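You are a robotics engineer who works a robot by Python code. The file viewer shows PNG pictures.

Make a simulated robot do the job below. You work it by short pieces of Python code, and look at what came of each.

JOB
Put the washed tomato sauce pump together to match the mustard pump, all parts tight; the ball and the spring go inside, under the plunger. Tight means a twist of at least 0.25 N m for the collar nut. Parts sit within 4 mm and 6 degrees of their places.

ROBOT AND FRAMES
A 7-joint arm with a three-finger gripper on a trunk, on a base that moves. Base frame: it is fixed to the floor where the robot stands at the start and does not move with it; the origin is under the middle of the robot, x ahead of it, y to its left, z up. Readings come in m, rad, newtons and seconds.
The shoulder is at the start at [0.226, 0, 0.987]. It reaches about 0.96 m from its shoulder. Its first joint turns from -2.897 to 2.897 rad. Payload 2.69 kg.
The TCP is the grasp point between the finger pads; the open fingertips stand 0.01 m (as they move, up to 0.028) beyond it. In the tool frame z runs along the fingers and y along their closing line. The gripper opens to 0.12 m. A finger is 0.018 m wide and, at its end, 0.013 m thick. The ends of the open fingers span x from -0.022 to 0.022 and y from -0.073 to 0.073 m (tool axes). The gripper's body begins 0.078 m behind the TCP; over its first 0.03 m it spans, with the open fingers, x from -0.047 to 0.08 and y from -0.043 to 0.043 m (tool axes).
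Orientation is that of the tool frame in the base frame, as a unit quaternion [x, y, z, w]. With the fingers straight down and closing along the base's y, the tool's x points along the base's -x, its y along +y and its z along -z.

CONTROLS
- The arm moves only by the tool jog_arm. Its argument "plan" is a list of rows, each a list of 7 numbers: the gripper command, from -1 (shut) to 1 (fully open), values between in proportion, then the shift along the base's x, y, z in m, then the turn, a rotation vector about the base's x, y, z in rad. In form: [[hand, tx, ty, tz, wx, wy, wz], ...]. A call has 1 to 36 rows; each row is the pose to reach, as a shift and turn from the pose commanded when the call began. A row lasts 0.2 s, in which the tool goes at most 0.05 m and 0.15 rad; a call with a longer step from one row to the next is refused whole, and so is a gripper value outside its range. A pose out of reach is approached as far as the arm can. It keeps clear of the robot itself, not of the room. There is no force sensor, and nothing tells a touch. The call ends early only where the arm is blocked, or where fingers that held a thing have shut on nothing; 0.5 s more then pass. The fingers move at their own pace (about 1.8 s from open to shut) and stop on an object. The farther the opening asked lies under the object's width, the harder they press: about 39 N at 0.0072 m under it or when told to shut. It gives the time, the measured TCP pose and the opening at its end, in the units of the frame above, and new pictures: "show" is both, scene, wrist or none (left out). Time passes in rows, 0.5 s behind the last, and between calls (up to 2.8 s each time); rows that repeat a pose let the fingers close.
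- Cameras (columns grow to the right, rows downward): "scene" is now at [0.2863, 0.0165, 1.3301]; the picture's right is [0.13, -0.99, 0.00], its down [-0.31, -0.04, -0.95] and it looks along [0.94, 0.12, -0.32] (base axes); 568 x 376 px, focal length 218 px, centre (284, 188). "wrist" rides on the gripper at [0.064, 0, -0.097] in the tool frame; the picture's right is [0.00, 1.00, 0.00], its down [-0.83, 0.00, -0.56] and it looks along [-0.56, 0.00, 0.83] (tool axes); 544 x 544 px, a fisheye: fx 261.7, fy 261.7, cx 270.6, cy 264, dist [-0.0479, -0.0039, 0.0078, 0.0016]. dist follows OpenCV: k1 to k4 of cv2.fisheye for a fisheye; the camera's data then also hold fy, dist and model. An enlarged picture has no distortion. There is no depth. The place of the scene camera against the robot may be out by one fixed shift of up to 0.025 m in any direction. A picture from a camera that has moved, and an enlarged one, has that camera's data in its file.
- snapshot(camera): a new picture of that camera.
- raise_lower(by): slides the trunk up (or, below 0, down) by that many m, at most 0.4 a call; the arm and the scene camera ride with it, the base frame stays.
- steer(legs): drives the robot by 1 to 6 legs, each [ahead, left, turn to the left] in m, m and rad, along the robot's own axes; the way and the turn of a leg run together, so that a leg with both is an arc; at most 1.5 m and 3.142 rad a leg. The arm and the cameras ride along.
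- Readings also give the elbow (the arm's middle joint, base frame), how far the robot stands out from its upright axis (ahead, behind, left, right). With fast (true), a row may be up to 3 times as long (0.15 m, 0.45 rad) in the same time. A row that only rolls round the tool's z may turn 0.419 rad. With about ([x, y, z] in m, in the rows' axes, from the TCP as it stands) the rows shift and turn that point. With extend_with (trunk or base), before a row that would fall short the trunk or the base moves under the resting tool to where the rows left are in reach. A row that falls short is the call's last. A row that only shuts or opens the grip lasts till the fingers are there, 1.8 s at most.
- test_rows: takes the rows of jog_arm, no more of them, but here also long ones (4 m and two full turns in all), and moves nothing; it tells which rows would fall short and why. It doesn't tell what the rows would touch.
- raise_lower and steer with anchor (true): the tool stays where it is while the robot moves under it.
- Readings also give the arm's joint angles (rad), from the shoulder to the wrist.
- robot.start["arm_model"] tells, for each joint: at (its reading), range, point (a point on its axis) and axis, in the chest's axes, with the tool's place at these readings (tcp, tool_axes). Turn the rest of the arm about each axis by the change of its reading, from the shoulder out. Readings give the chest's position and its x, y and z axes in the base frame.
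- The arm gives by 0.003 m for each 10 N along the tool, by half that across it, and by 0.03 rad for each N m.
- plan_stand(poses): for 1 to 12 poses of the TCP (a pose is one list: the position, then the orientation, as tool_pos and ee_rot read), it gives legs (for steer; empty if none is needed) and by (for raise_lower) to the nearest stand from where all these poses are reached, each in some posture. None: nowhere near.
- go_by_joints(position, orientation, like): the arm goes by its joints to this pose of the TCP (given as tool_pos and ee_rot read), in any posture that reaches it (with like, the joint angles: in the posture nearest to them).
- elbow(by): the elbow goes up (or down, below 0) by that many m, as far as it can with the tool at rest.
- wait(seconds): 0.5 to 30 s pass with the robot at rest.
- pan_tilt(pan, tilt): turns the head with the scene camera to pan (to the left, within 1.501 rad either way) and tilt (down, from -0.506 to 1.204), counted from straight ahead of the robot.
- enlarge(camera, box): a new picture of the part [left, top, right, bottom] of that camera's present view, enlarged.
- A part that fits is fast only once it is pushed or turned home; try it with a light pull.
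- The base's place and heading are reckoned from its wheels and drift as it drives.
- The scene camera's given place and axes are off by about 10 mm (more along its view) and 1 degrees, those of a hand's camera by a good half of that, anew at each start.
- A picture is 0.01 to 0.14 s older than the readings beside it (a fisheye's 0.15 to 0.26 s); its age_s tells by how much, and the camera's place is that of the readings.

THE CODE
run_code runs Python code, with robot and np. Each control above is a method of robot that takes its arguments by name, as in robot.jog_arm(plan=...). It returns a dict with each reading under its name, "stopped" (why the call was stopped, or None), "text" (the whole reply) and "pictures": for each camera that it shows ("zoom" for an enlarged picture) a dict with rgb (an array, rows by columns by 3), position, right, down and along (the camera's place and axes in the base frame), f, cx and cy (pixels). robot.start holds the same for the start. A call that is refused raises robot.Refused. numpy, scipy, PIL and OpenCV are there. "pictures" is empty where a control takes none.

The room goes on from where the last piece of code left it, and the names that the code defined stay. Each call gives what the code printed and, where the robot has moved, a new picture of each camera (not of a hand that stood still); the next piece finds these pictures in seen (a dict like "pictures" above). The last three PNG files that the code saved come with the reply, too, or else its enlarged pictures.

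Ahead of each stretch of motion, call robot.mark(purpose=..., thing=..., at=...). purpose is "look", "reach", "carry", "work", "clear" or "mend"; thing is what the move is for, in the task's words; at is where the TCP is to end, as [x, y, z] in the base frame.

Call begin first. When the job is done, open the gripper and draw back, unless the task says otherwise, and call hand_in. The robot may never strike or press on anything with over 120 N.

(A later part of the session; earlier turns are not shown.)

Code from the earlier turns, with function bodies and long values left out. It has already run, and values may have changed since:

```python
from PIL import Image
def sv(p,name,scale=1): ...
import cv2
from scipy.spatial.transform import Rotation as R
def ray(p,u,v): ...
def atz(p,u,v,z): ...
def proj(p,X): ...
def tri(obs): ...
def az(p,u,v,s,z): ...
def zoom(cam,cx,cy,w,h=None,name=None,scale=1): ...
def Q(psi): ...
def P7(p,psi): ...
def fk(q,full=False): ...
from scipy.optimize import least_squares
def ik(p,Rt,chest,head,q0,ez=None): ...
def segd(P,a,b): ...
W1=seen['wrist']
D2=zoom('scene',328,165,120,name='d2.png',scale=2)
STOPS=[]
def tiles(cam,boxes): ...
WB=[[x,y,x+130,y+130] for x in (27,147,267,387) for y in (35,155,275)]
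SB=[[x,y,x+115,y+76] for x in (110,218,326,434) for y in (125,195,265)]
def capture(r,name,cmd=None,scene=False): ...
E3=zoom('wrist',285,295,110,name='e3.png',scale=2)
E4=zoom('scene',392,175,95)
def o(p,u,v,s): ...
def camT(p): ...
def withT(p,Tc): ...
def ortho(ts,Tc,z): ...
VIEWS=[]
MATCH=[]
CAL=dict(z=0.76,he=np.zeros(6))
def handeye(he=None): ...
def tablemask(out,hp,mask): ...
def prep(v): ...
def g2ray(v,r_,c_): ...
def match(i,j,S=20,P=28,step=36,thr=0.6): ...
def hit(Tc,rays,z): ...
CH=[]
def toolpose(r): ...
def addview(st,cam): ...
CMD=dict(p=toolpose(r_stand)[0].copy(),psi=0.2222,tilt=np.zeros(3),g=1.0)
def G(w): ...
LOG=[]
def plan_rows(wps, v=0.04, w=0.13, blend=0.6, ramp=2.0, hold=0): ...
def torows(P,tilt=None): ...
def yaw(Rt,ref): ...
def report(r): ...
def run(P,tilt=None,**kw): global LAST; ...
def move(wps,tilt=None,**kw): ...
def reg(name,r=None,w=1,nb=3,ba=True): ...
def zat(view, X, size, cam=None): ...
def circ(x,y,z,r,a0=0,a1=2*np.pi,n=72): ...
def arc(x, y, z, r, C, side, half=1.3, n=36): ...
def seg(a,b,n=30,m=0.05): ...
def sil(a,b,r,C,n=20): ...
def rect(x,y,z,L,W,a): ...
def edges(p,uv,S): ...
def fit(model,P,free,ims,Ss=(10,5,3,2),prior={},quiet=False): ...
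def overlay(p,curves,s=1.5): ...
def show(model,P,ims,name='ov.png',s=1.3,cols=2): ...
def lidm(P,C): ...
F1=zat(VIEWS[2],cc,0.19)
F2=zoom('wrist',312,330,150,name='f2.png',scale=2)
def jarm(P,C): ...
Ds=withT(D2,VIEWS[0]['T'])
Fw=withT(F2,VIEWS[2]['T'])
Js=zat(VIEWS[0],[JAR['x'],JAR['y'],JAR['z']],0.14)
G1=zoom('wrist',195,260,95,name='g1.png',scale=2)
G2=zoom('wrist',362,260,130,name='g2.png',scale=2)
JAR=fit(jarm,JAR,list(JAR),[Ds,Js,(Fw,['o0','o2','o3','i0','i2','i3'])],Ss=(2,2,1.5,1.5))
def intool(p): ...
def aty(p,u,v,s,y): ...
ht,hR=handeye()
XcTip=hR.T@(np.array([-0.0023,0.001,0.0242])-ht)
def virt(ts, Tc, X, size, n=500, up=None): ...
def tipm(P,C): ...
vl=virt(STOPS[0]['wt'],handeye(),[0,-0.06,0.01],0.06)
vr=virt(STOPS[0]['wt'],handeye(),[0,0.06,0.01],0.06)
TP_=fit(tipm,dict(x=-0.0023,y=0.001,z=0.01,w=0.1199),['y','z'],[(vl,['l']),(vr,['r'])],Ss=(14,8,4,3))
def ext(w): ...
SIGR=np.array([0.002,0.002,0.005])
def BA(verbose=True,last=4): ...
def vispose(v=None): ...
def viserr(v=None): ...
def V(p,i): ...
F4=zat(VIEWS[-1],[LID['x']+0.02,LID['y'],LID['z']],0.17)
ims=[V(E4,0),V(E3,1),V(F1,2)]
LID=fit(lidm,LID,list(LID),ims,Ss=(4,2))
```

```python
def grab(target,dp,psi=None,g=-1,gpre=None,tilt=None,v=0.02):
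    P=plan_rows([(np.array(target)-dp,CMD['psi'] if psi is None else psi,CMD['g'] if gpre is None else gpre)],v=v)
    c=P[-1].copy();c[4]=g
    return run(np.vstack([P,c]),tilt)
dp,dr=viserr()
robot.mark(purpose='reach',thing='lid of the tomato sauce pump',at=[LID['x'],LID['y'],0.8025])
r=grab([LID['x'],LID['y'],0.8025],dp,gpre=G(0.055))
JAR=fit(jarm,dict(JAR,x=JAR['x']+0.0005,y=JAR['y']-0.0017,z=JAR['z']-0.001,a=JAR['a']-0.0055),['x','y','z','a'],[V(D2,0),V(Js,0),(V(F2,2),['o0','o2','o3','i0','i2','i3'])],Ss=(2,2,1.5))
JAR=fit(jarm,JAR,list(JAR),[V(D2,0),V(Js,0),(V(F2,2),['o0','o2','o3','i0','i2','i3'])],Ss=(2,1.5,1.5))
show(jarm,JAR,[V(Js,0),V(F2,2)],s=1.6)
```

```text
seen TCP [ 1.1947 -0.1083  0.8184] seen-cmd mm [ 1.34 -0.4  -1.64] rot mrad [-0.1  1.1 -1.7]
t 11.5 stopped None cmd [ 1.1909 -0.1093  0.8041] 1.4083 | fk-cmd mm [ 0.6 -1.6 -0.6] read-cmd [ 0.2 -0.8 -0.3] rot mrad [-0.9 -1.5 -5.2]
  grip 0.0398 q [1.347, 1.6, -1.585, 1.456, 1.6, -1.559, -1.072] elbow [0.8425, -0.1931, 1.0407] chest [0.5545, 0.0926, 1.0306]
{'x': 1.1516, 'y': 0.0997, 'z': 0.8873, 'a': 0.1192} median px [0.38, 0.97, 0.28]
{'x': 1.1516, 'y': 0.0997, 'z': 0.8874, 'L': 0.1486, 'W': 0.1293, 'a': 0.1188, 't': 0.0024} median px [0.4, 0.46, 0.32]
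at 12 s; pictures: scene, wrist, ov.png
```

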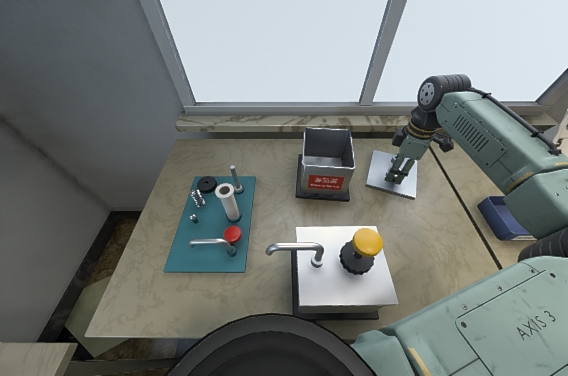

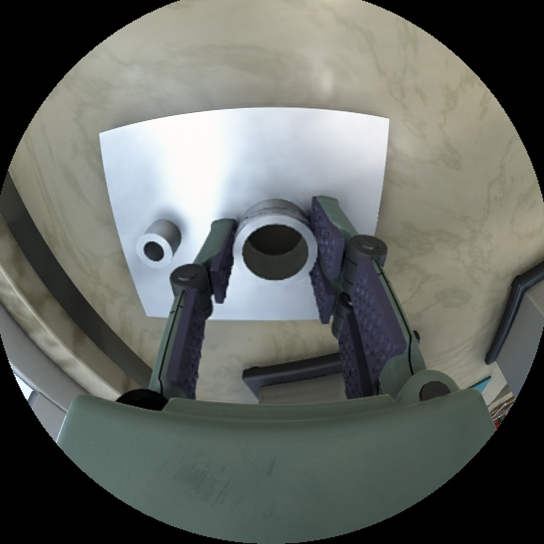

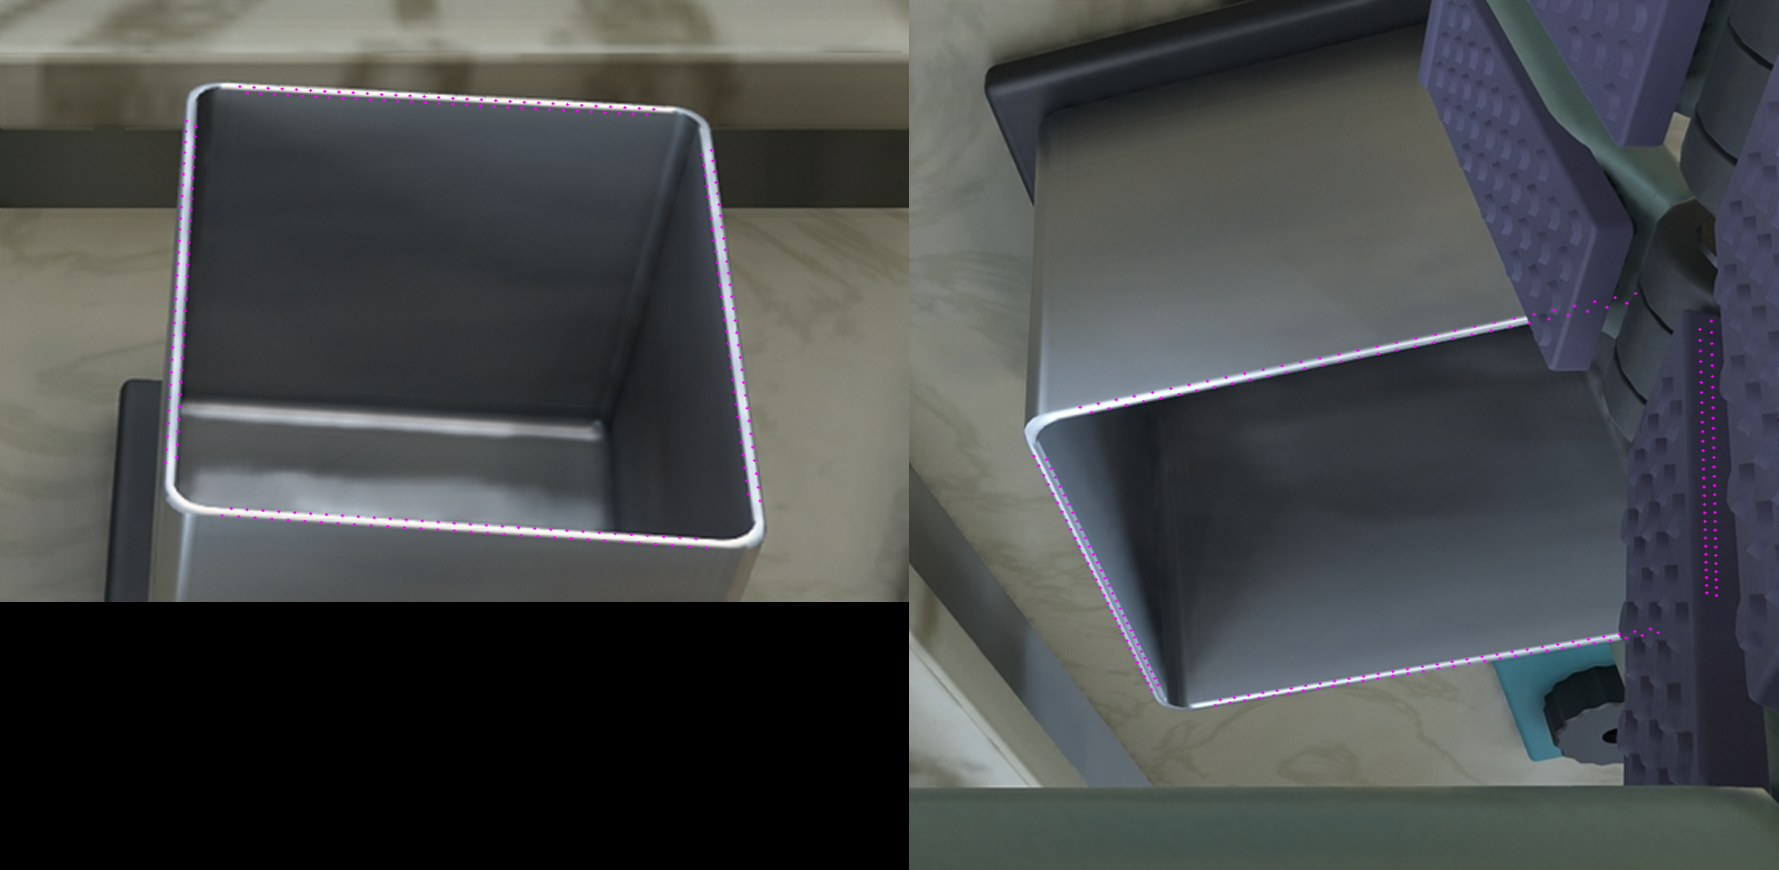

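```python
JAR['x']+=0.0004
NK=np.array([JAR['x']+0.0201*np.cos(JAR['a']),JAR['y']+0.0201*np.sin(JAR['a'])]);psiL=JAR['a']-np.pi/2
robot.mark(purpose='carry',thing='lid of the tomato sauce pump',at=[NK[0],NK[1],0.921])
p0=CMD['p'].copy()
r=move([(p0+[0,0,0.04],CMD['psi'],-1),([1.19,-0.10,0.975],0.3,-1),([NK[0],NK[1],0.975],psiL,-1),([NK[0],NK[1],0.948],psiL,-1)],v=0.03,w=0.13)
st=reg('lidover');dp,dr=viserr()
H1=zoom('wrist',245,215,300,name='h1.png',scale=2)
H2=zoom('scene',328,155,130,name='h2.png',scale=2)
```

```text
t 13.2 stopped stopped in row 7: the held thing left the tool; the commanded pose is now the measured one cmd [1.172 0.102 0.948] -1.452 | fk-cmd mm [  18.5 -208.3  -43.2] read-cmd [  17.8 -208.3  -42.6] rot mrad [   0.3   -2.7 2335.2]
  grip 0.0001 q [1.335, 1.742, -1.494, 1.421, 1.731, -1.67, -0.56] elbow [0.8416, -0.1862, 1.0999] chest [0.553, 0.0928, 1.035]
t: 13.2
tool_pos: [1.1898, -0.1063, 0.9054]
ee_rot: [-0.427, 0.904, 0.001, 0.0]
grip_width: 0.0001
joint angles: [1.335, 1.742, -1.494, 1.421, 1.731, -1.67, -0.56]
elbow: [0.8416, -0.1862, 1.0999]
joints allow a turn about the tool's z of: [3.665, -2.443]
trunk travel left (down, up): [-0.612, 0.001]
robot x, y, heading: [0.431, 0.0669, 0.229]
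stands out: [0.749, 0.306, 0.306, 0.411]
chest position: [0.553, 0.0928, 1.035]
chest axes: [[0.9753, 0.2207, 0.0002], [-0.2207, 0.9753, -0.0001], [-0.0002, 0.0, 1.0]]
head pan, tilt: [0.002, 0.901]
stopped in row 7: the held thing left the tool; the commanded pose is now the measured one
captured lidover 3 7.4 s
he mm/mrad [ 1.13 -2.5  -1.1  -3.12 -1.94 -8.16] z 0.7592 sd [0.41 0.5  0.4  1.   1.   3.9  0.87]
  vis-fk stand_s [ 19.08  -3.95 -25.93] [  2.18  19.35 -10.34]
  vis-fk stand_w [0.26 0.21 0.52] [-0.14  0.13 -9.42]
  vis-fk lidhi_w [-1.21 -0.17  1.82] [  0.45   0.77 -18.93]
  vis-fk lidlo_w [0.52 0.39 1.09] [-0.24  0.83 -7.71]
  vis-fk lidover_w [ 0.42 -0.42 -3.4 ] [-0.52 -1.23 38.22]
[(4, 0, 146, 0.15), (4, 1, 158, 0.14), (4, 2, 134, 0.14), (4, 3, 98, 0.16)]
seen TCP [ 1.1909 -0.1067  0.9014] seen-cmd mm [  18.88 -208.71  -46.61] rot mrad [  -1.4   -2.7 2373.4]
at 13 s; pictures: scene, wrist, h1.png, h2.png
```

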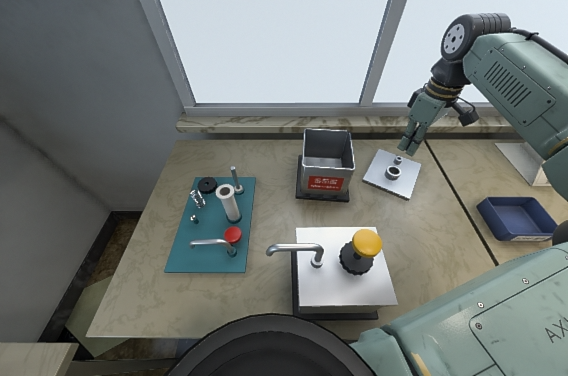

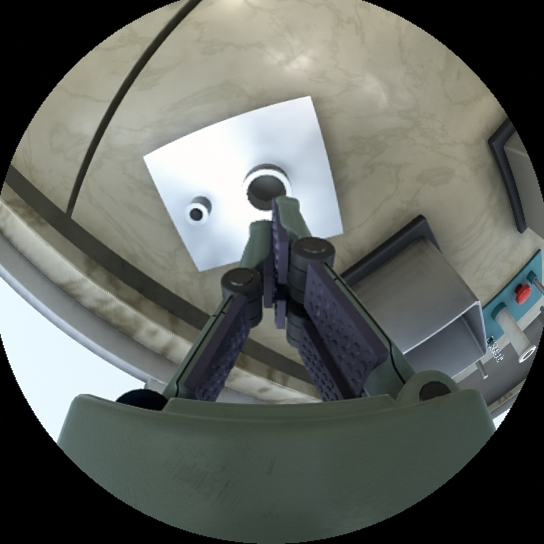

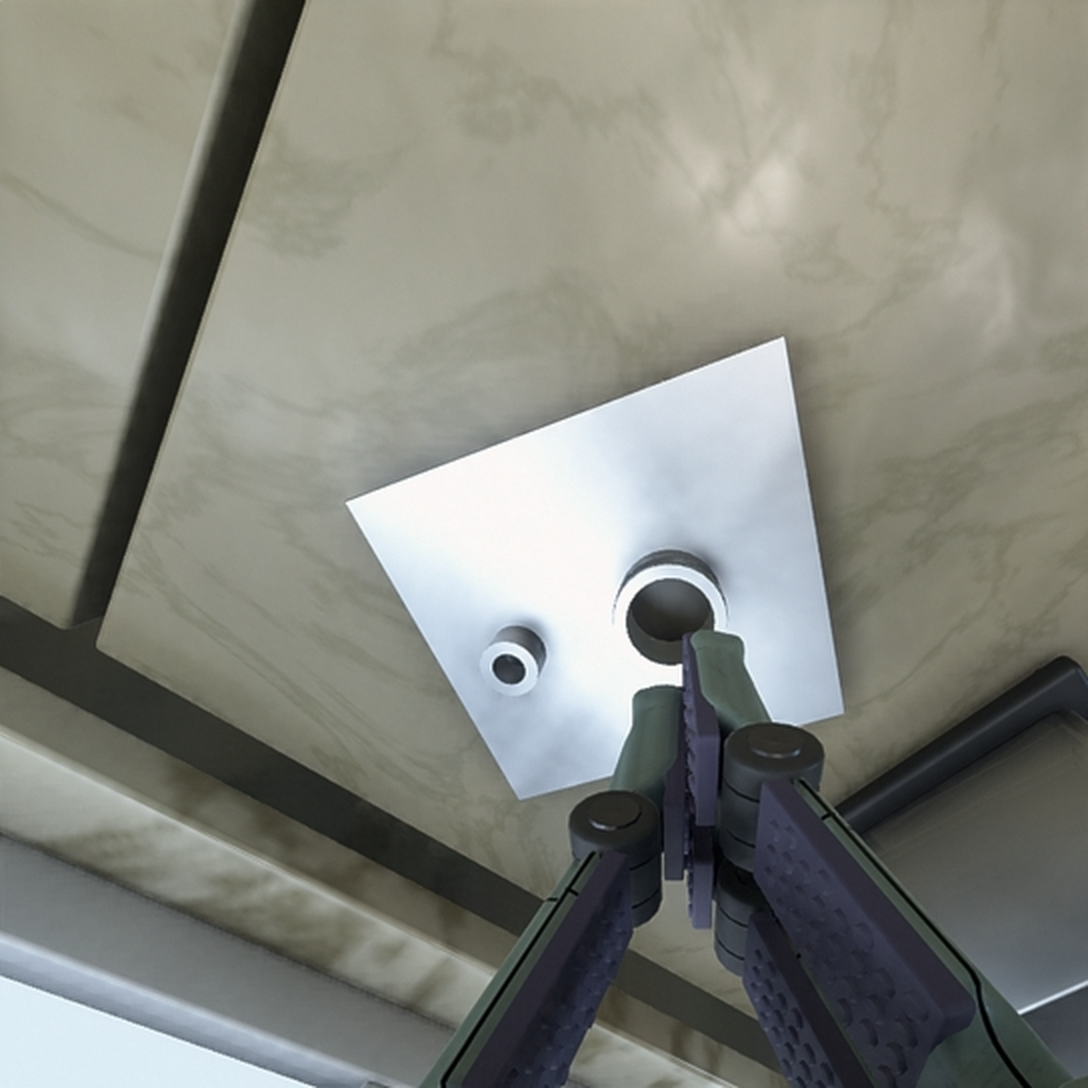

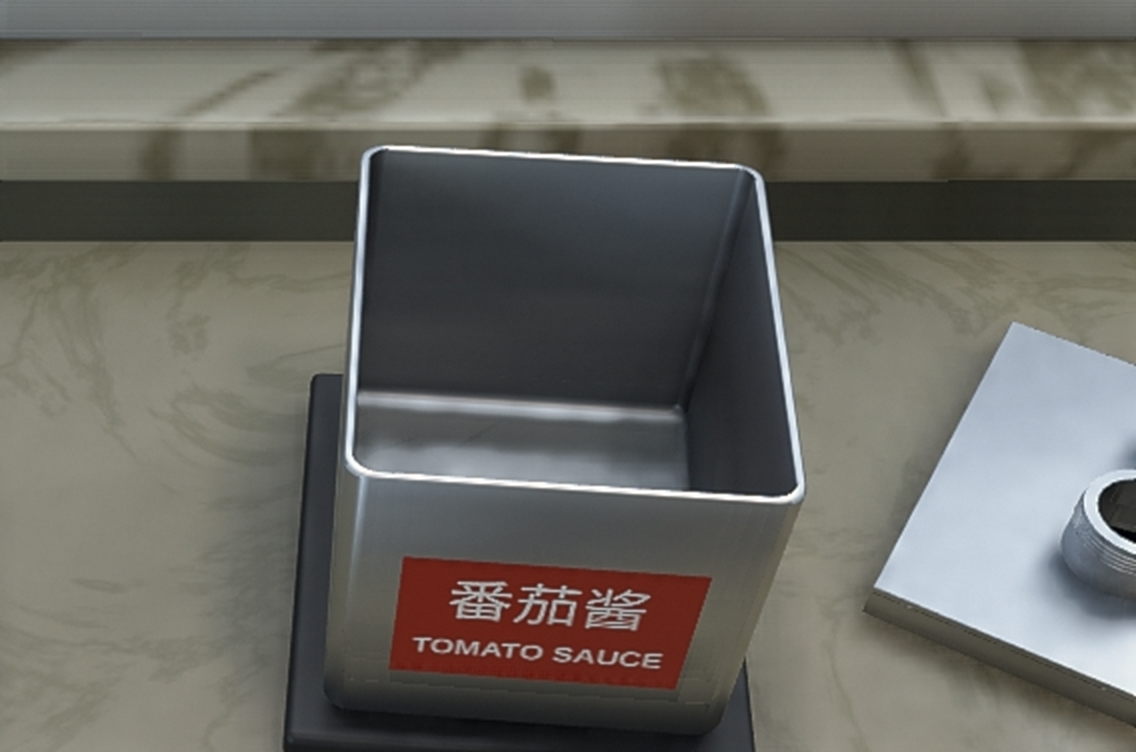

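```python
import glob,os
print(sorted(glob.glob('*wrist*.png')))
# the last view was taken while the arm still moved: do not tie it to the arm's reading
VIEWS[4]['w']=0.01;BA()
def resync(r):
    p,Rt=toolpose(r);CMD['p']=p;CMD['psi']=yaw(Rt,CMD['psi']);CMD['tilt']=(R.from_matrix(Rt)*Q(CMD['psi']).inv()).as_rotvec();print('CMD',CMD)
CMD['psi']=0.9;resync(LAST)
rs=robot.snapshot(camera='wrist');print(rs['text'])
Hh=V(H1,4)
L2=dict(LID);nk=az(Hh,670,621,2,LID['z']+LID['nh']);sk=az(Hh,508,669,2,LID['z']+LID['sh']);L2.update(x=nk[0],y=nk[1],a=np.arctan2(*(sk-nk)[[1,0]]))
L2=fit(lidm,L2,['x','y','z','a'],[Hh],Ss=(5,3,2))
f=sorted(glob.glob('*wrist*.png'))
K1=zoom('scene',392,172,95,name='k1.png',scale=2)
```

```text
[]
he mm/mrad [ 1.2  -1.94 -1.1  -3.55 -1.88  2.87] z 0.7574 sd [0.42 0.53 0.41 1.15 1.15 4.23 0.93]
  vis-fk stand_s [ 18.16  -3.77 -26.5 ] [ 2.17 19.36 -9.55]
  vis-fk stand_w [ 0.06 -0.09 -0.37] [-0.55 -0.03  2.4 ]
  vis-fk lidhi_w [-0.91 -0.23  0.74] [ 0.53  0.31 -7.11]
  vis-fk lidlo_w [ 0.83  0.32 -0.35] [-0.22  0.37  4.1 ]
  vis-fk lidover_w [ 0.71 -0.41 -4.66] [-0.76 -1.62 50.05]
[(4, 0, 146, 0.15), (4, 1, 158, 0.14), (4, 2, 134, 0.14), (4, 3, 98, 0.16)]
CMD {'p': array([ 1.1905, -0.1063,  0.9048]), 'psi': np.float64(0.883228730546894), 'tilt': array([ 0.002 , -0.0006, -0.    ]), 'g': -1.0}
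taken
{'x': 1.1963, 'y': -0.1076, 'z': 0.7731, 'a': -0.3404} median px [0.21]
at 13 s; pictures: k1.png
```

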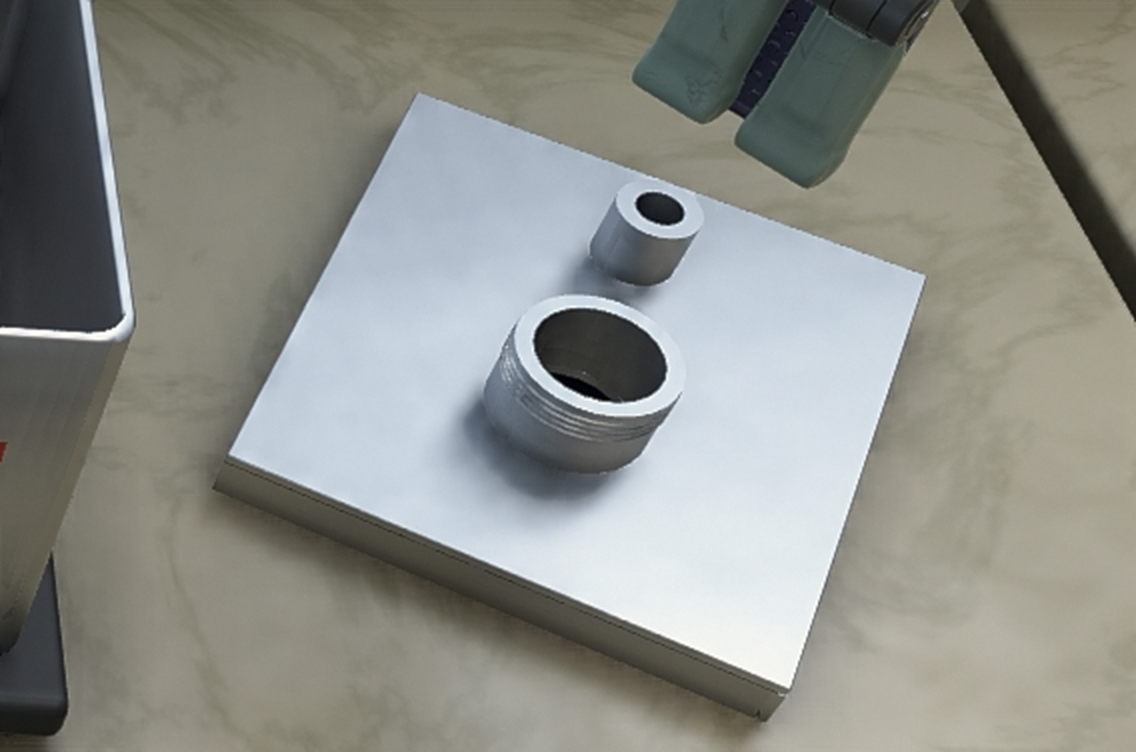

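```python
fs=sorted(os.listdir('.'));print([x for x in fs if 'zoom' not in x])
st=reg('afterslip',w=0.01);dp,dr=viserr()
H3=zat(VIEWS[-1],[L2['x']+0.02,L2['y'],L2['z']],0.2)
L2=fit(lidm,L2,['x','y','z','a'],[H3],Ss=(5,3,2))
show(lidm,L2,[H3],s=1.6)
```

```text
['.link', '.mark', '.new', '.shown', 'a1.png', 'a2.png', 'a3.png', 'b1.png', 'b2.png', 'b3.png', 'c1.png', 'c2.png', 'd1.png', 'd2.png', 'd3.png', 'e1.png', 'e2.png', 'e3.png', 'e4.png', 'f2.png', 'f3.png', 'g1.png', 'g2.png', 'h1.png', 'h2.png', 'k1.png', 'now.json', 'o1.png', 'o2.png', 'ov.png', 'pics', 'printed.txt']
captured afterslip 4 6.1 s
he mm/mrad [ 1.2  -1.93 -1.1  -3.55 -1.88  2.94] z 0.7574 sd [0.42 0.53 0.41 1.15 1.15 4.23 0.93]
  vis-fk stand_s [ 18.18  -3.75 -26.46] [ 2.19 19.38 -9.62]
  vis-fk lidhi_w [-0.92 -0.23  0.75] [ 0.53  0.29 -7.12]
  vis-fk lidlo_w [ 0.83  0.32 -0.35] [-0.22  0.37  4.09]
  vis-fk lidover_w [ 0.72 -0.41 -4.66] [-0.8  -1.56 50.04]
  vis-fk afterslip_w [ 0.72 -0.41 -4.66] [-0.81 -1.55 50.05]
[(5, 0, 146, 0.14), (5, 4, 247, 0.07), (5, 1, 157, 0.14), (5, 2, 133, 0.12)]
seen TCP [ 1.1912 -0.1067  0.9001] seen-cmd mm [ 0.72 -0.41 -4.66] rot mrad [ 1.2 -2.1 50. ]
{'x': 1.1963, 'y': -0.1075, 'z': 0.7731, 'a': -0.3402} median px [0.22]
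at 13 s; pictures: ov.png
```

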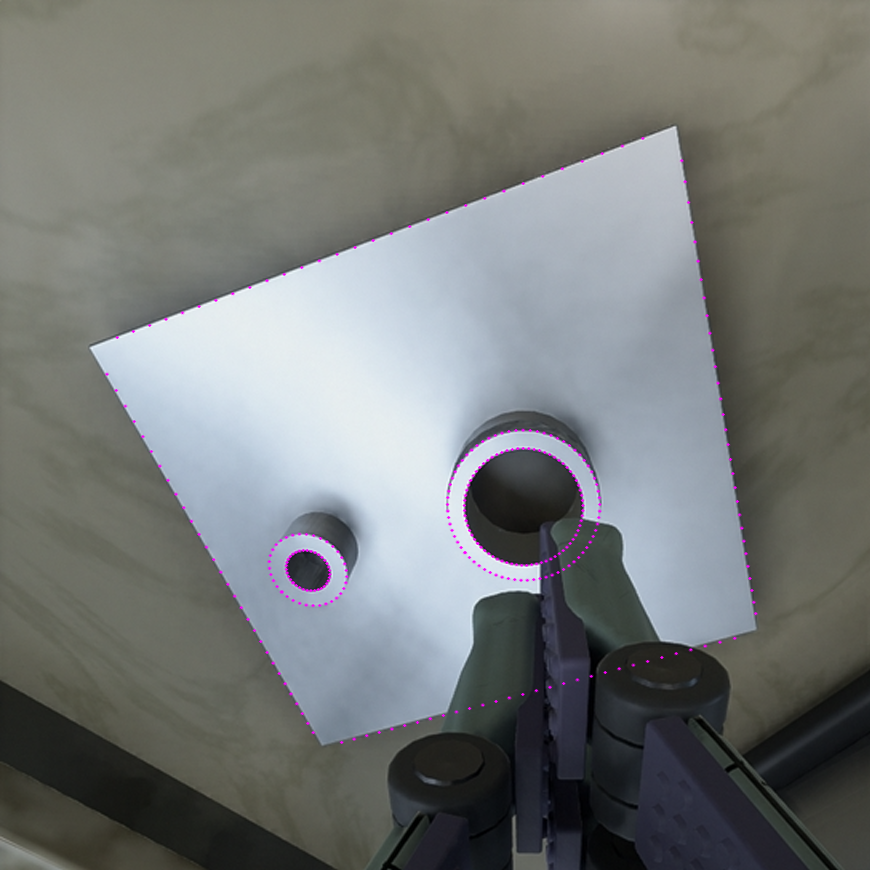

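```python
fs=sorted(glob.glob('pics/*wrist*.png'));print(fs)
```

```text
['pics/000_wrist.png', 'pics/001_wrist.png', 'pics/015_wrist.png', 'pics/019_wrist.png', 'pics/023_wrist.png', 'pics/055_wrist.png', 'pics/068_wrist.png', 'pics/077_wrist.png', 'pics/091_wrist.png', 'pics/094_wrist.png', 'pics/097_wrist.png', 'pics/112_wrist.png', 'pics/113_wrist.png', 'pics/115_wrist.png']
at 13 s; pictures: none, as the robot has not moved
```

```python
def fvirt(rgb,X,size,n=700):
    Tc=handeye();p=withT(W1,Tc);d=np.array(X)-Tc[0];D=np.linalg.norm(d);al=d/D;rt=np.cross(Tc[1][:,1],al);rt/=np.linalg.norm(rt);dn=np.cross(al,rt);f=n*D/size
    u,v=np.meshgrid(np.arange(n)+0.5-n/2,np.arange(n)+0.5-n/2);uv=proj(p,Tc[0]+u[...,None]*rt/f+v[...,None]*dn/f+al)-0.5
    return dict(rgb=cv2.remap(rgb,uv[...,0].astype(np.float32),uv[...,1].astype(np.float32),cv2.INTER_CUBIC),position=Tc[0],right=rt,down=dn,along=al,f=f,cx=n/2,cy=n/2)
def padm(P,C):
    w=P['w']/2;e=ext(P['w']);out=[]
    for x0,x1,y in[(-0.009,0.009,-w),(0.004,0.022,w),(-0.022,-0.004,w)]:
        k=[[x0,y,e],[x1,y,e],[x1,y+np.sign(y)*0.001,e-0.047],[x0,y+np.sign(y)*0.001,e-0.047]];out+=[('p',seg(k[i],k[(i+1)%4],12,0)) for i in range(4)]
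    return out
a=fvirt(np.array(Image.open('pics/091_wrist.png').convert('RGB')),[0,0,0],0.13);b=fvirt(np.array(Image.open('pics/094_wrist.png').convert('RGB')),[0,0,0],0.13)
Image.fromarray(np.hstack([overlay(a,padm(dict(w=0.0614),0),1.2),overlay(b,padm(dict(w=0.0398),0),1.2)])).save('ov.png')
sv(b,'k2.png',1.4)
```

```text
at 13 s; pictures: ov.png, k2.png
```

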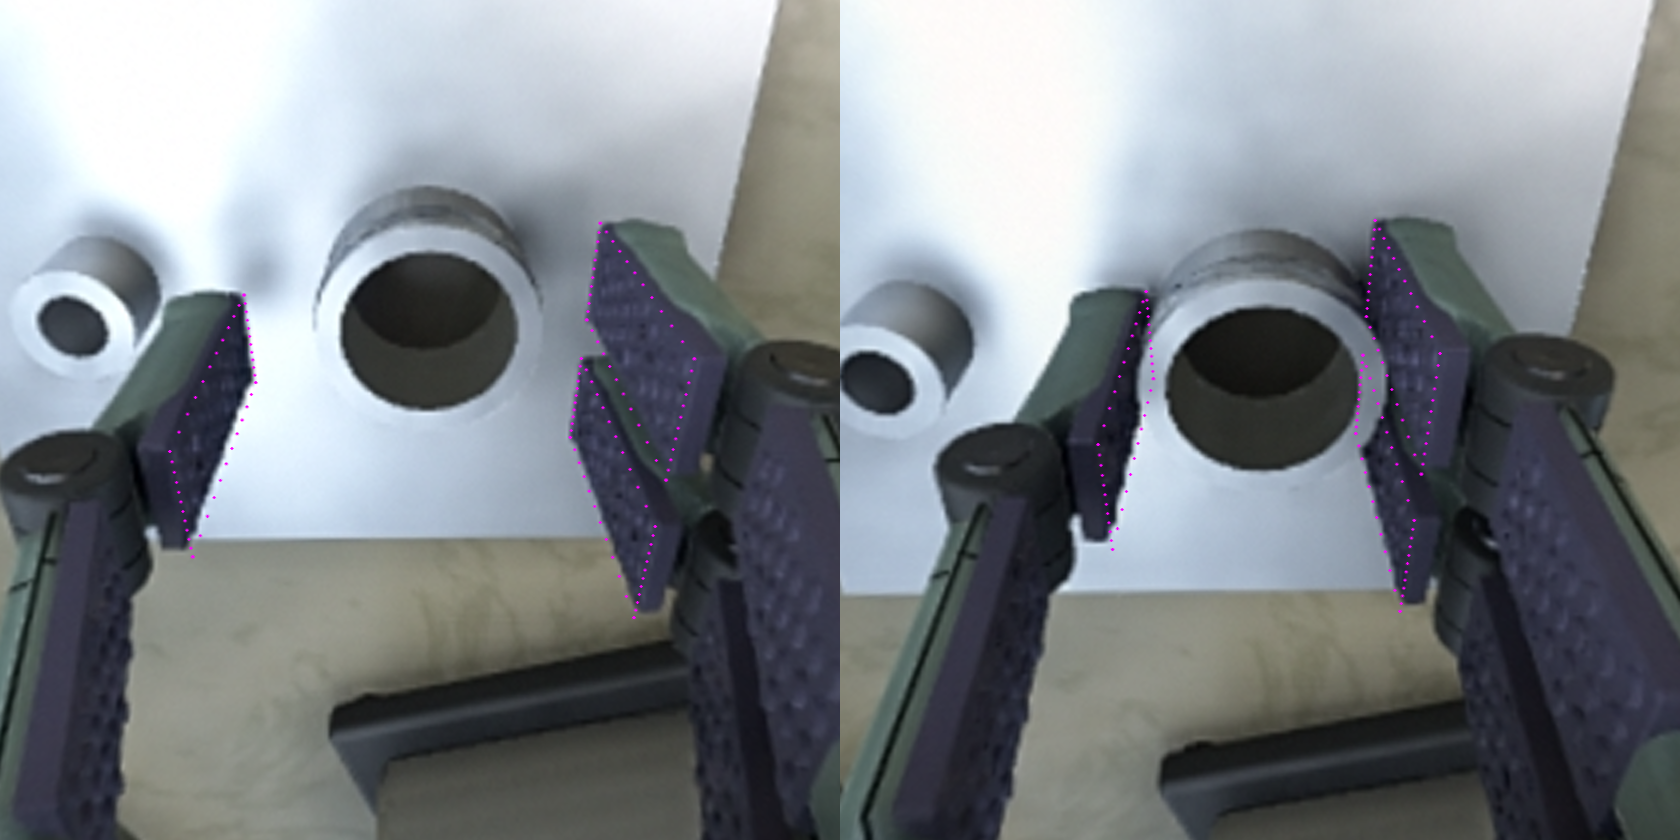

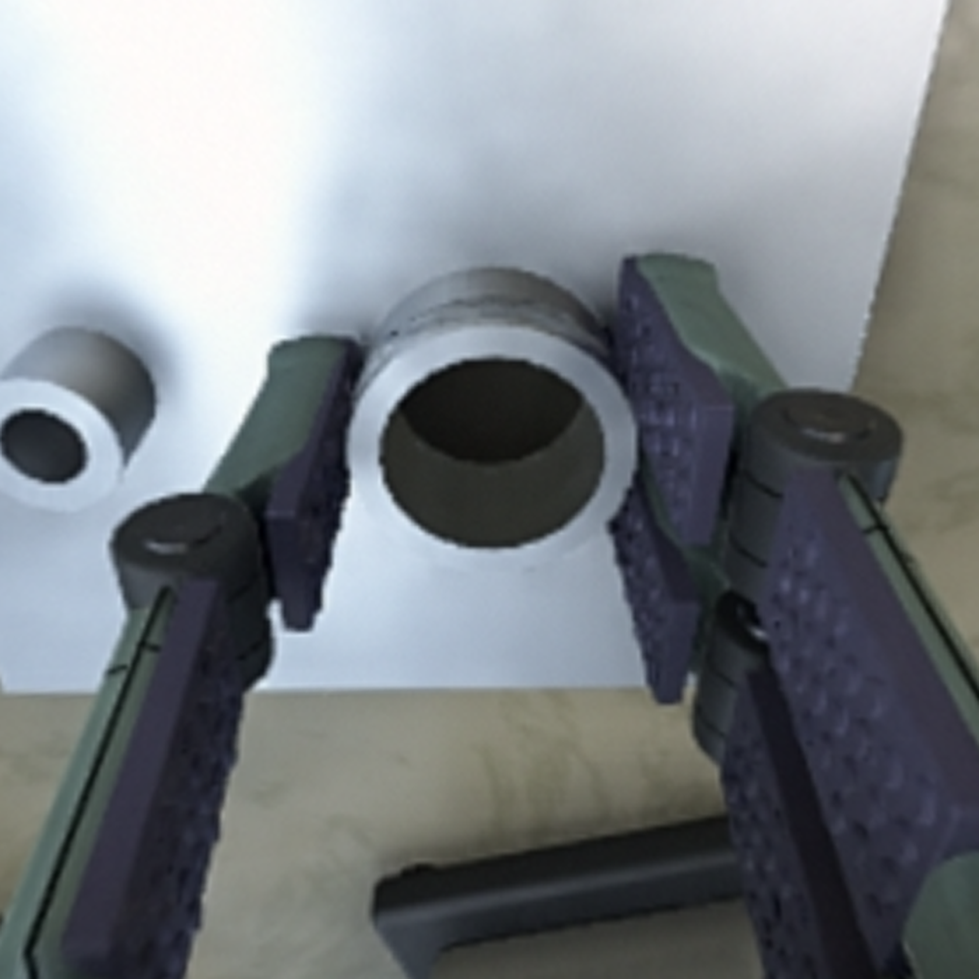

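```python
keep=dict(CMD);CMD.update(LOG[-2][0]);print(CMD)
P=plan_rows([(p0+[0,0,0.04],CMD['psi'],-1),([1.19,-0.10,0.975],0.3,-1),([NK[0],NK[1],0.975],psiL,-1),([NK[0],NK[1],0.948],psiL,-1)],v=0.03,w=0.13)
for x in torows(P)[:9]: print(repr(x[0]),np.array(x[1:]))
CMD.update(keep)
print(LOG[-2][1]['text'])
```

```text
{'p': array([ 1.1909, -0.1093,  0.8041]), 'psi': 1.40828335506147, 'tilt': array([0., 0., 0.]), 'g': -1.0}
-1.0 [-0.      0.      0.0072  0.      0.     -0.001 ]
-1.0 [-0.      0.0001  0.0276  0.      0.     -0.013 ]
-1.0 [-0.0001  0.0007  0.0486  0.      0.     -0.0851]
-1.0 [-0.0002  0.0017  0.0642  0.      0.     -0.2048]
-1.0 [-0.0003  0.0028  0.0791  0.      0.     -0.3308]
-1.0 [-0.0004  0.0038  0.0939  0.      0.     -0.4568]
-1.0 [-0.0005  0.0049  0.1088  0.      0.     -0.5828]
-1.0 [-0.0006  0.0059  0.1237  0.      0.     -0.7088]
-1.0 [-0.0007  0.007   0.1386  0.      0.     -0.8349]
t: 11.5
tool_pos: [1.1911, -0.1101, 0.8038]
ee_rot: [-0.645, 0.764, -0.001, 0.0]
grip_width: 0.0398
joint angles: [1.347, 1.6, -1.585, 1.456, 1.6, -1.559, -1.072]
elbow: [0.8425, -0.1931, 1.0407]
joints allow a turn about the tool's z of: [4.014, -1.92]
trunk travel left (down, up): [-0.612, 0.002]
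robot x, y, heading: [0.431, 0.0668, 0.229]
stands out: [0.751, 0.306, 0.306, 0.424]
chest position: [0.5545, 0.0926, 1.0306]
chest axes: [[0.9753, 0.2207, 0.0], [-0.2207, 0.9753, 0.0], [0.0, 0.0, 1.0]]
head pan, tilt: [0.002, 0.901]
at 13 s; pictures: none, as the robot has not moved
```

```python
def tilted(model):
    def m(P,C):
        c=np.array([P['x'],P['y'],P['z']]);Rm=R.from_rotvec([P.get('rx',0),P.get('ry',0),0]).as_matrix()
        return [(t,(x-c)@Rm.T+c) for t,x in model(P,Rm.T@(C-c)+c)]
    return m
def locate(cam,r=None,name='v'):
    # pose of the present view against the mapped views (map left as it is)
    r=r or LAST
    if cam=='w':
        pp,Rt=toolpose(r);ht,hR=handeye();Tc=(pp+Rt@ht,Rt@hR);ts=tiles('wrist',WB)
    else:
        Tc=(VIEWS[0]['T'][0]+[0,0,r['chest position'][2]-1.0346],VIEWS[0]['T'][1]);ts=tiles('scene',[b for b in SB if b[0]<400 and b[1]<260])
    v=dict(name=name,cam=cam,ts=ts,r=r,T=Tc,T0=Tc);VIEWS.append(v);i=len(VIEWS)-1
    try:
        for S in (36,8):
            prep(v)
            js=[0]+(sorted(range(1,i),key=lambda j:-(VIEWS[j]['o'][1]&v['o'][1]).sum())[:2] if cam=='w' and S<10 else [])
            ms=[m for m in (match(i,j,S=S,thr=0.5,step=40 if S>10 else 30) for j in js) if m is not None]
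            a=np.vstack([m[2] for m in ms]);b=np.vstack([hit(VIEWS[m[1]]['T'],m[3],CAL['z']) for m in ms]);T_=v['T']
            up=lambda x:(T_[0]+x[:3],R.from_rotvec(x[3:]).as_matrix()@T_[1])
            s=least_squares(lambda x:np.r_[(hit(up(x),a,CAL['z'])-b).ravel()/0.0003,x/0.01],np.zeros(6),loss='soft_l1',x_scale=0.001);v['T']=up(s.x)
        print('located',cam,len(a),'rms mm',round(float(np.sqrt((s.fun[:-6]**2).mean()))*0.3,2),'shift',((v['T'][0]-Tc[0])*1000).round(1))
    finally: VIEWS.pop()
    v.pop('oim',None);v.pop('o',None)
    return v
vs=locate('s')
ims=[V(E4,0),V(E3,1),V(F1,2)]
LID=fit(lidm,LID,list(LID),ims,Ss=(5,3,2))
L2.update({k:LID[k] for k in LID if k not in 'xyza'});L2.update(rx=0,ry=0)
PF=['x','y','z','a','rx','ry']
La=fit(tilted(lidm),L2,PF,[H3],Ss=(4,3,2))
Lb=fit(tilted(lidm),La,PF,[withT(K1,vs['T'])],Ss=(8,4,3,2))
show(tilted(lidm),Lb,[withT(K1,vs['T']),H3])
```

```text
located s 424 rms mm 0.11 shift [-0.3  0.1  0. ]
{'x': 1.1921, 'y': -0.1097, 'z': 0.7711, 'a': -0.1636, 'L': 0.1581, 'W': 0.138, 'off': 0.0201, 'lat': 0.0001, 'slat': 0.0, 'so': 0.0651, 'nh': 0.0224, 'sh': 0.0183, 'nri': 0.016, 'nro': 0.0205, 'sri': 0.0062, 'sro': 0.011} median px [0.15, 0.11, 0.11]
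{'x': 1.1963, 'y': -0.1076, 'z': 0.7726, 'a': -0.341, 'rx': -0.014, 'ry': 0.0014} median px [0.07]
{'x': 1.1964, 'y': -0.108, 'z': 0.7709, 'a': -0.3427, 'rx': -0.0002, 'ry': -0.0012} median px [0.14]
at 13 s; pictures: ov.png
```

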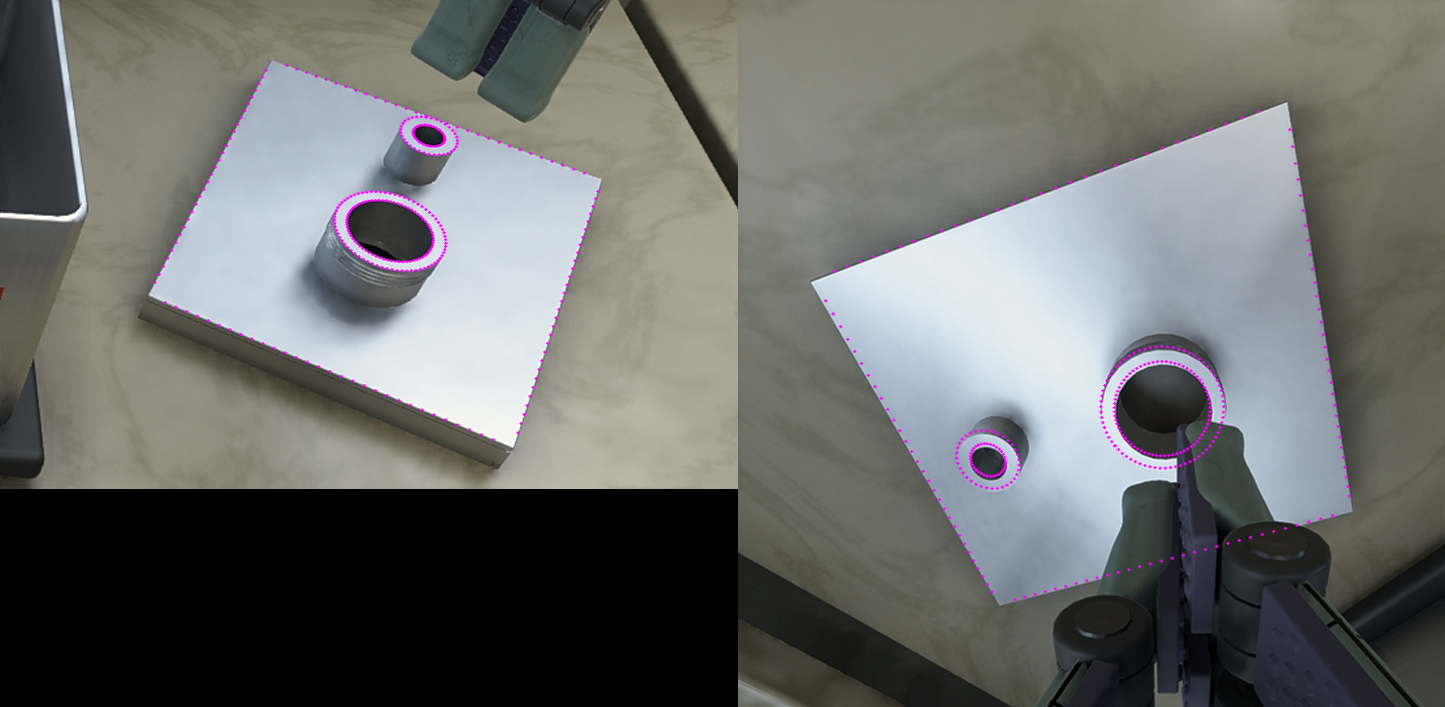

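```python
def run(P,tilt=None,**kw):
    global LAST
    P=np.array(P);P[:,4]=np.round(P[:,4],3)
    rows=torows(P,tilt);assert len(rows)<=36,len(rows)
    t=robot.test_rows(plan=rows)['text']
    if 'every row is in reach' not in t: raise RuntimeError(t)
    r=robot.jog_arm(plan=rows,**kw)
    CMD['p']=P[-1,:3].copy();psi0=CMD['psi'];CMD['psi']=float(P[-1,3]);CMD['g']=float(P[-1,4])
    if tilt is not None: CMD['tilt']=np.array(tilt,float)
    CH.append(r);LOG.append((dict(CMD),r));LAST=r;report(r)
    if r['stopped']:
        print(r['text']);CMD['psi']=(psi0+CMD['psi'])/2;resync(r);raise RuntimeError('stopped')
    return r
robot.mark(purpose='mend',thing='lid of the tomato sauce pump',at=[1.1964,-0.108,0.801])
tg=np.array([1.1963,-0.1079,0.801])-[0.001,-0.0003,-0.0005];ps=Lb['a']+np.pi/2
P=plan_rows([([tg[0],tg[1],0.85],ps,G(0.058)),(tg,ps,G(0.058))],v=0.014)
P[:,4]=G(0.058);print(P[:,2])
r=run(P,tilt=[0,0,0])
def liftpose(v,P0,size=0.17):
    z=zat(v,[P0['x']+0.02*np.cos(P0['a']),P0['y']+0.02*np.sin(P0['a']),P0['z']],size)
    Pn=fit(tilted(lidm),P0,['x','y','z','a'],[z],Ss=(14,8),quiet=True);Pn=fit(tilted(lidm),Pn,PF,[z],Ss=(5,3,2))
    p,Rv=vispose(v);print('lid in tool mm',(Rv.T@(np.array([Pn['x'],Pn['y'],Pn['z']])-p)*1000).round(2));return Pn,z
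v=locate('w');dp,dr=viserr(v);Lc,z=liftpose(v,Lb);show(tilted(lidm),Lc,[z])
```

```text
[0.9016 0.8919 0.879  0.8661 0.8532 0.8403 0.8274 0.8144 0.8047 0.8015]
t 15.5 stopped None cmd [ 1.1953 -0.1076  0.8015] 1.2281 | fk-cmd mm [ 0.1 -0.6 -0.7] read-cmd [0.4 0.8 0.7] rot mrad [ 1.4  4.6 -3.1]
  grip 0.0585 q [1.33, 1.595, -1.59, 1.436, 1.6, -1.559, -0.897] elbow [0.8462, -0.1904, 1.04] chest [0.555, 0.0935, 1.0322]
located w 386 rms mm 0.16 shift [1.1 0.7 0.9]
seen TCP [ 1.1962 -0.1075  0.8017] seen-cmd mm [0.86 0.07 0.17] rot mrad [0.9 4.8 1.7]
{'x': 1.1962, 'y': -0.1079, 'z': 0.7711, 'a': -0.3421, 'rx': -0.0004, 'ry': 0.0004} median px [0.08]
lid in tool mm [ 0.3  -0.29 30.57]
at 16 s; pictures: scene, wrist, ov.png
```

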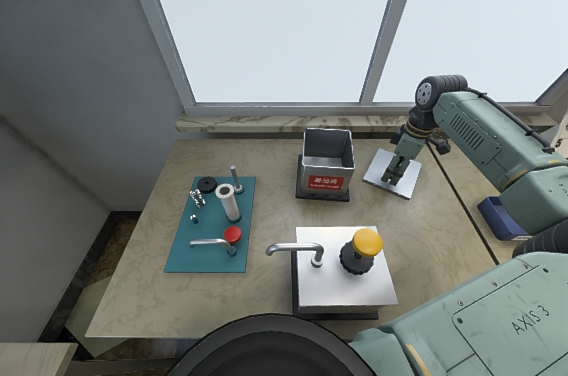

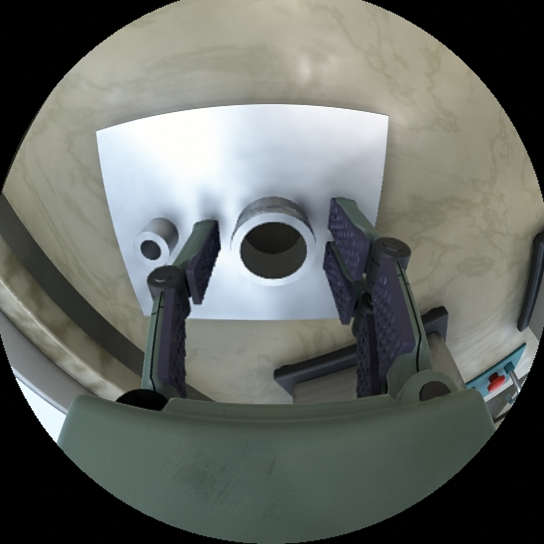

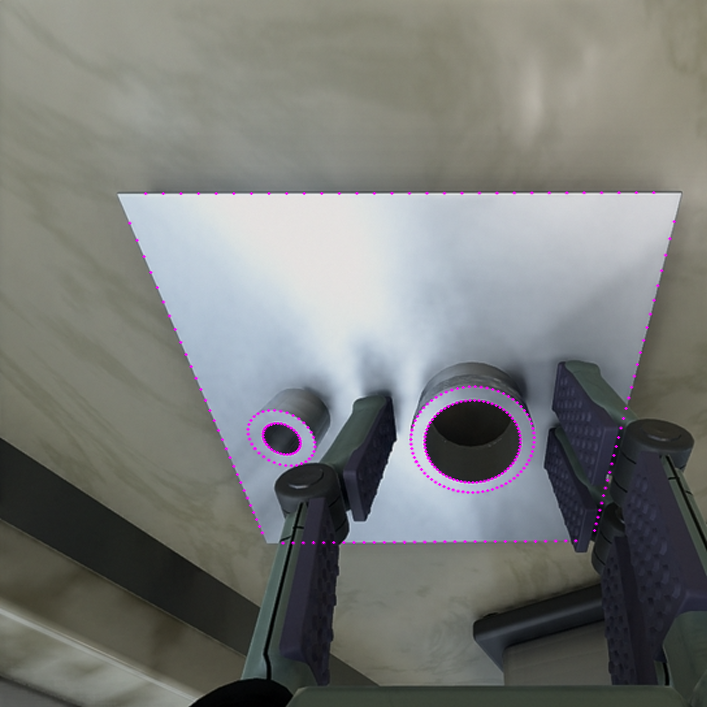

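```python
def row(dp=(0,0,0),dpsi=0,g=None): return np.r_[CMD['p']+np.array(dp),CMD['psi']+dpsi,CMD['g'] if g is None else g]
robot.mark(purpose='mend',thing='lid of the tomato sauce pump',at=[1.1962,-0.1079,0.813])
r=run([row(g=-1),row((0,0,0.001),g=-1),row((0,0,0.004),g=-1),row((0,0,0.009),g=-1),row((0,0,0.012),g=-1)])
v=locate('w');dp,dr=viserr(v);Ld,z=liftpose(v,dict(Lc,z=vispose(v)[0][2]-0.031));show(tilted(lidm),Ld,[z])
K2=zoom('wrist',272,250,130,name='k2.png',scale=1.6)
vs=locate('s');zs=zat(vs,[Ld['x']+0.02,Ld['y'],Ld['z']],0.17);Le=fit(tilted(lidm),Ld,PF,[zs],Ss=(5,3,2));show(tilted(lidm),Le,[zs],name='ov2.png',s=2)
```

```text
t 17.8 stopped None cmd [ 1.1953 -0.1076  0.8135] 1.2281 | fk-cmd mm [-0.6 -0.5 -1.4] read-cmd [-0.7 -0.2  0.8] rot mrad [ 2.4  4.2 -3.2]
  grip 0.0395 q [1.332, 1.616, -1.585, 1.438, 1.621, -1.566, -0.897] elbow [0.8444, -0.1925, 1.0511] chest [0.5538, 0.0931, 1.034]
located w 419 rms mm 0.17 shift [ 1.2  0.4 -0.9]
seen TCP [ 1.1956 -0.1077  0.8112] seen-cmd mm [ 0.33 -0.12 -2.29] rot mrad [1.8 4.7 1.3]
{'x': 1.1946, 'y': -0.1074, 'z': 0.7808, 'a': -0.3447, 'rx': 0.0022, 'ry': 0.0043} median px [0.08]
lid in tool mm [ 0.06  0.93 30.45]
located s 419 rms mm 0.1 shift [ 0.1 -0.   0.9]
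{'x': 1.1951, 'y': -0.1075, 'z': 0.7823, 'a': -0.3453, 'rx': 0.0009, 'ry': 0.0014} median px [0.34]
at 18 s; pictures: scene, wrist, ov.png, k2.png, ov2.png
```

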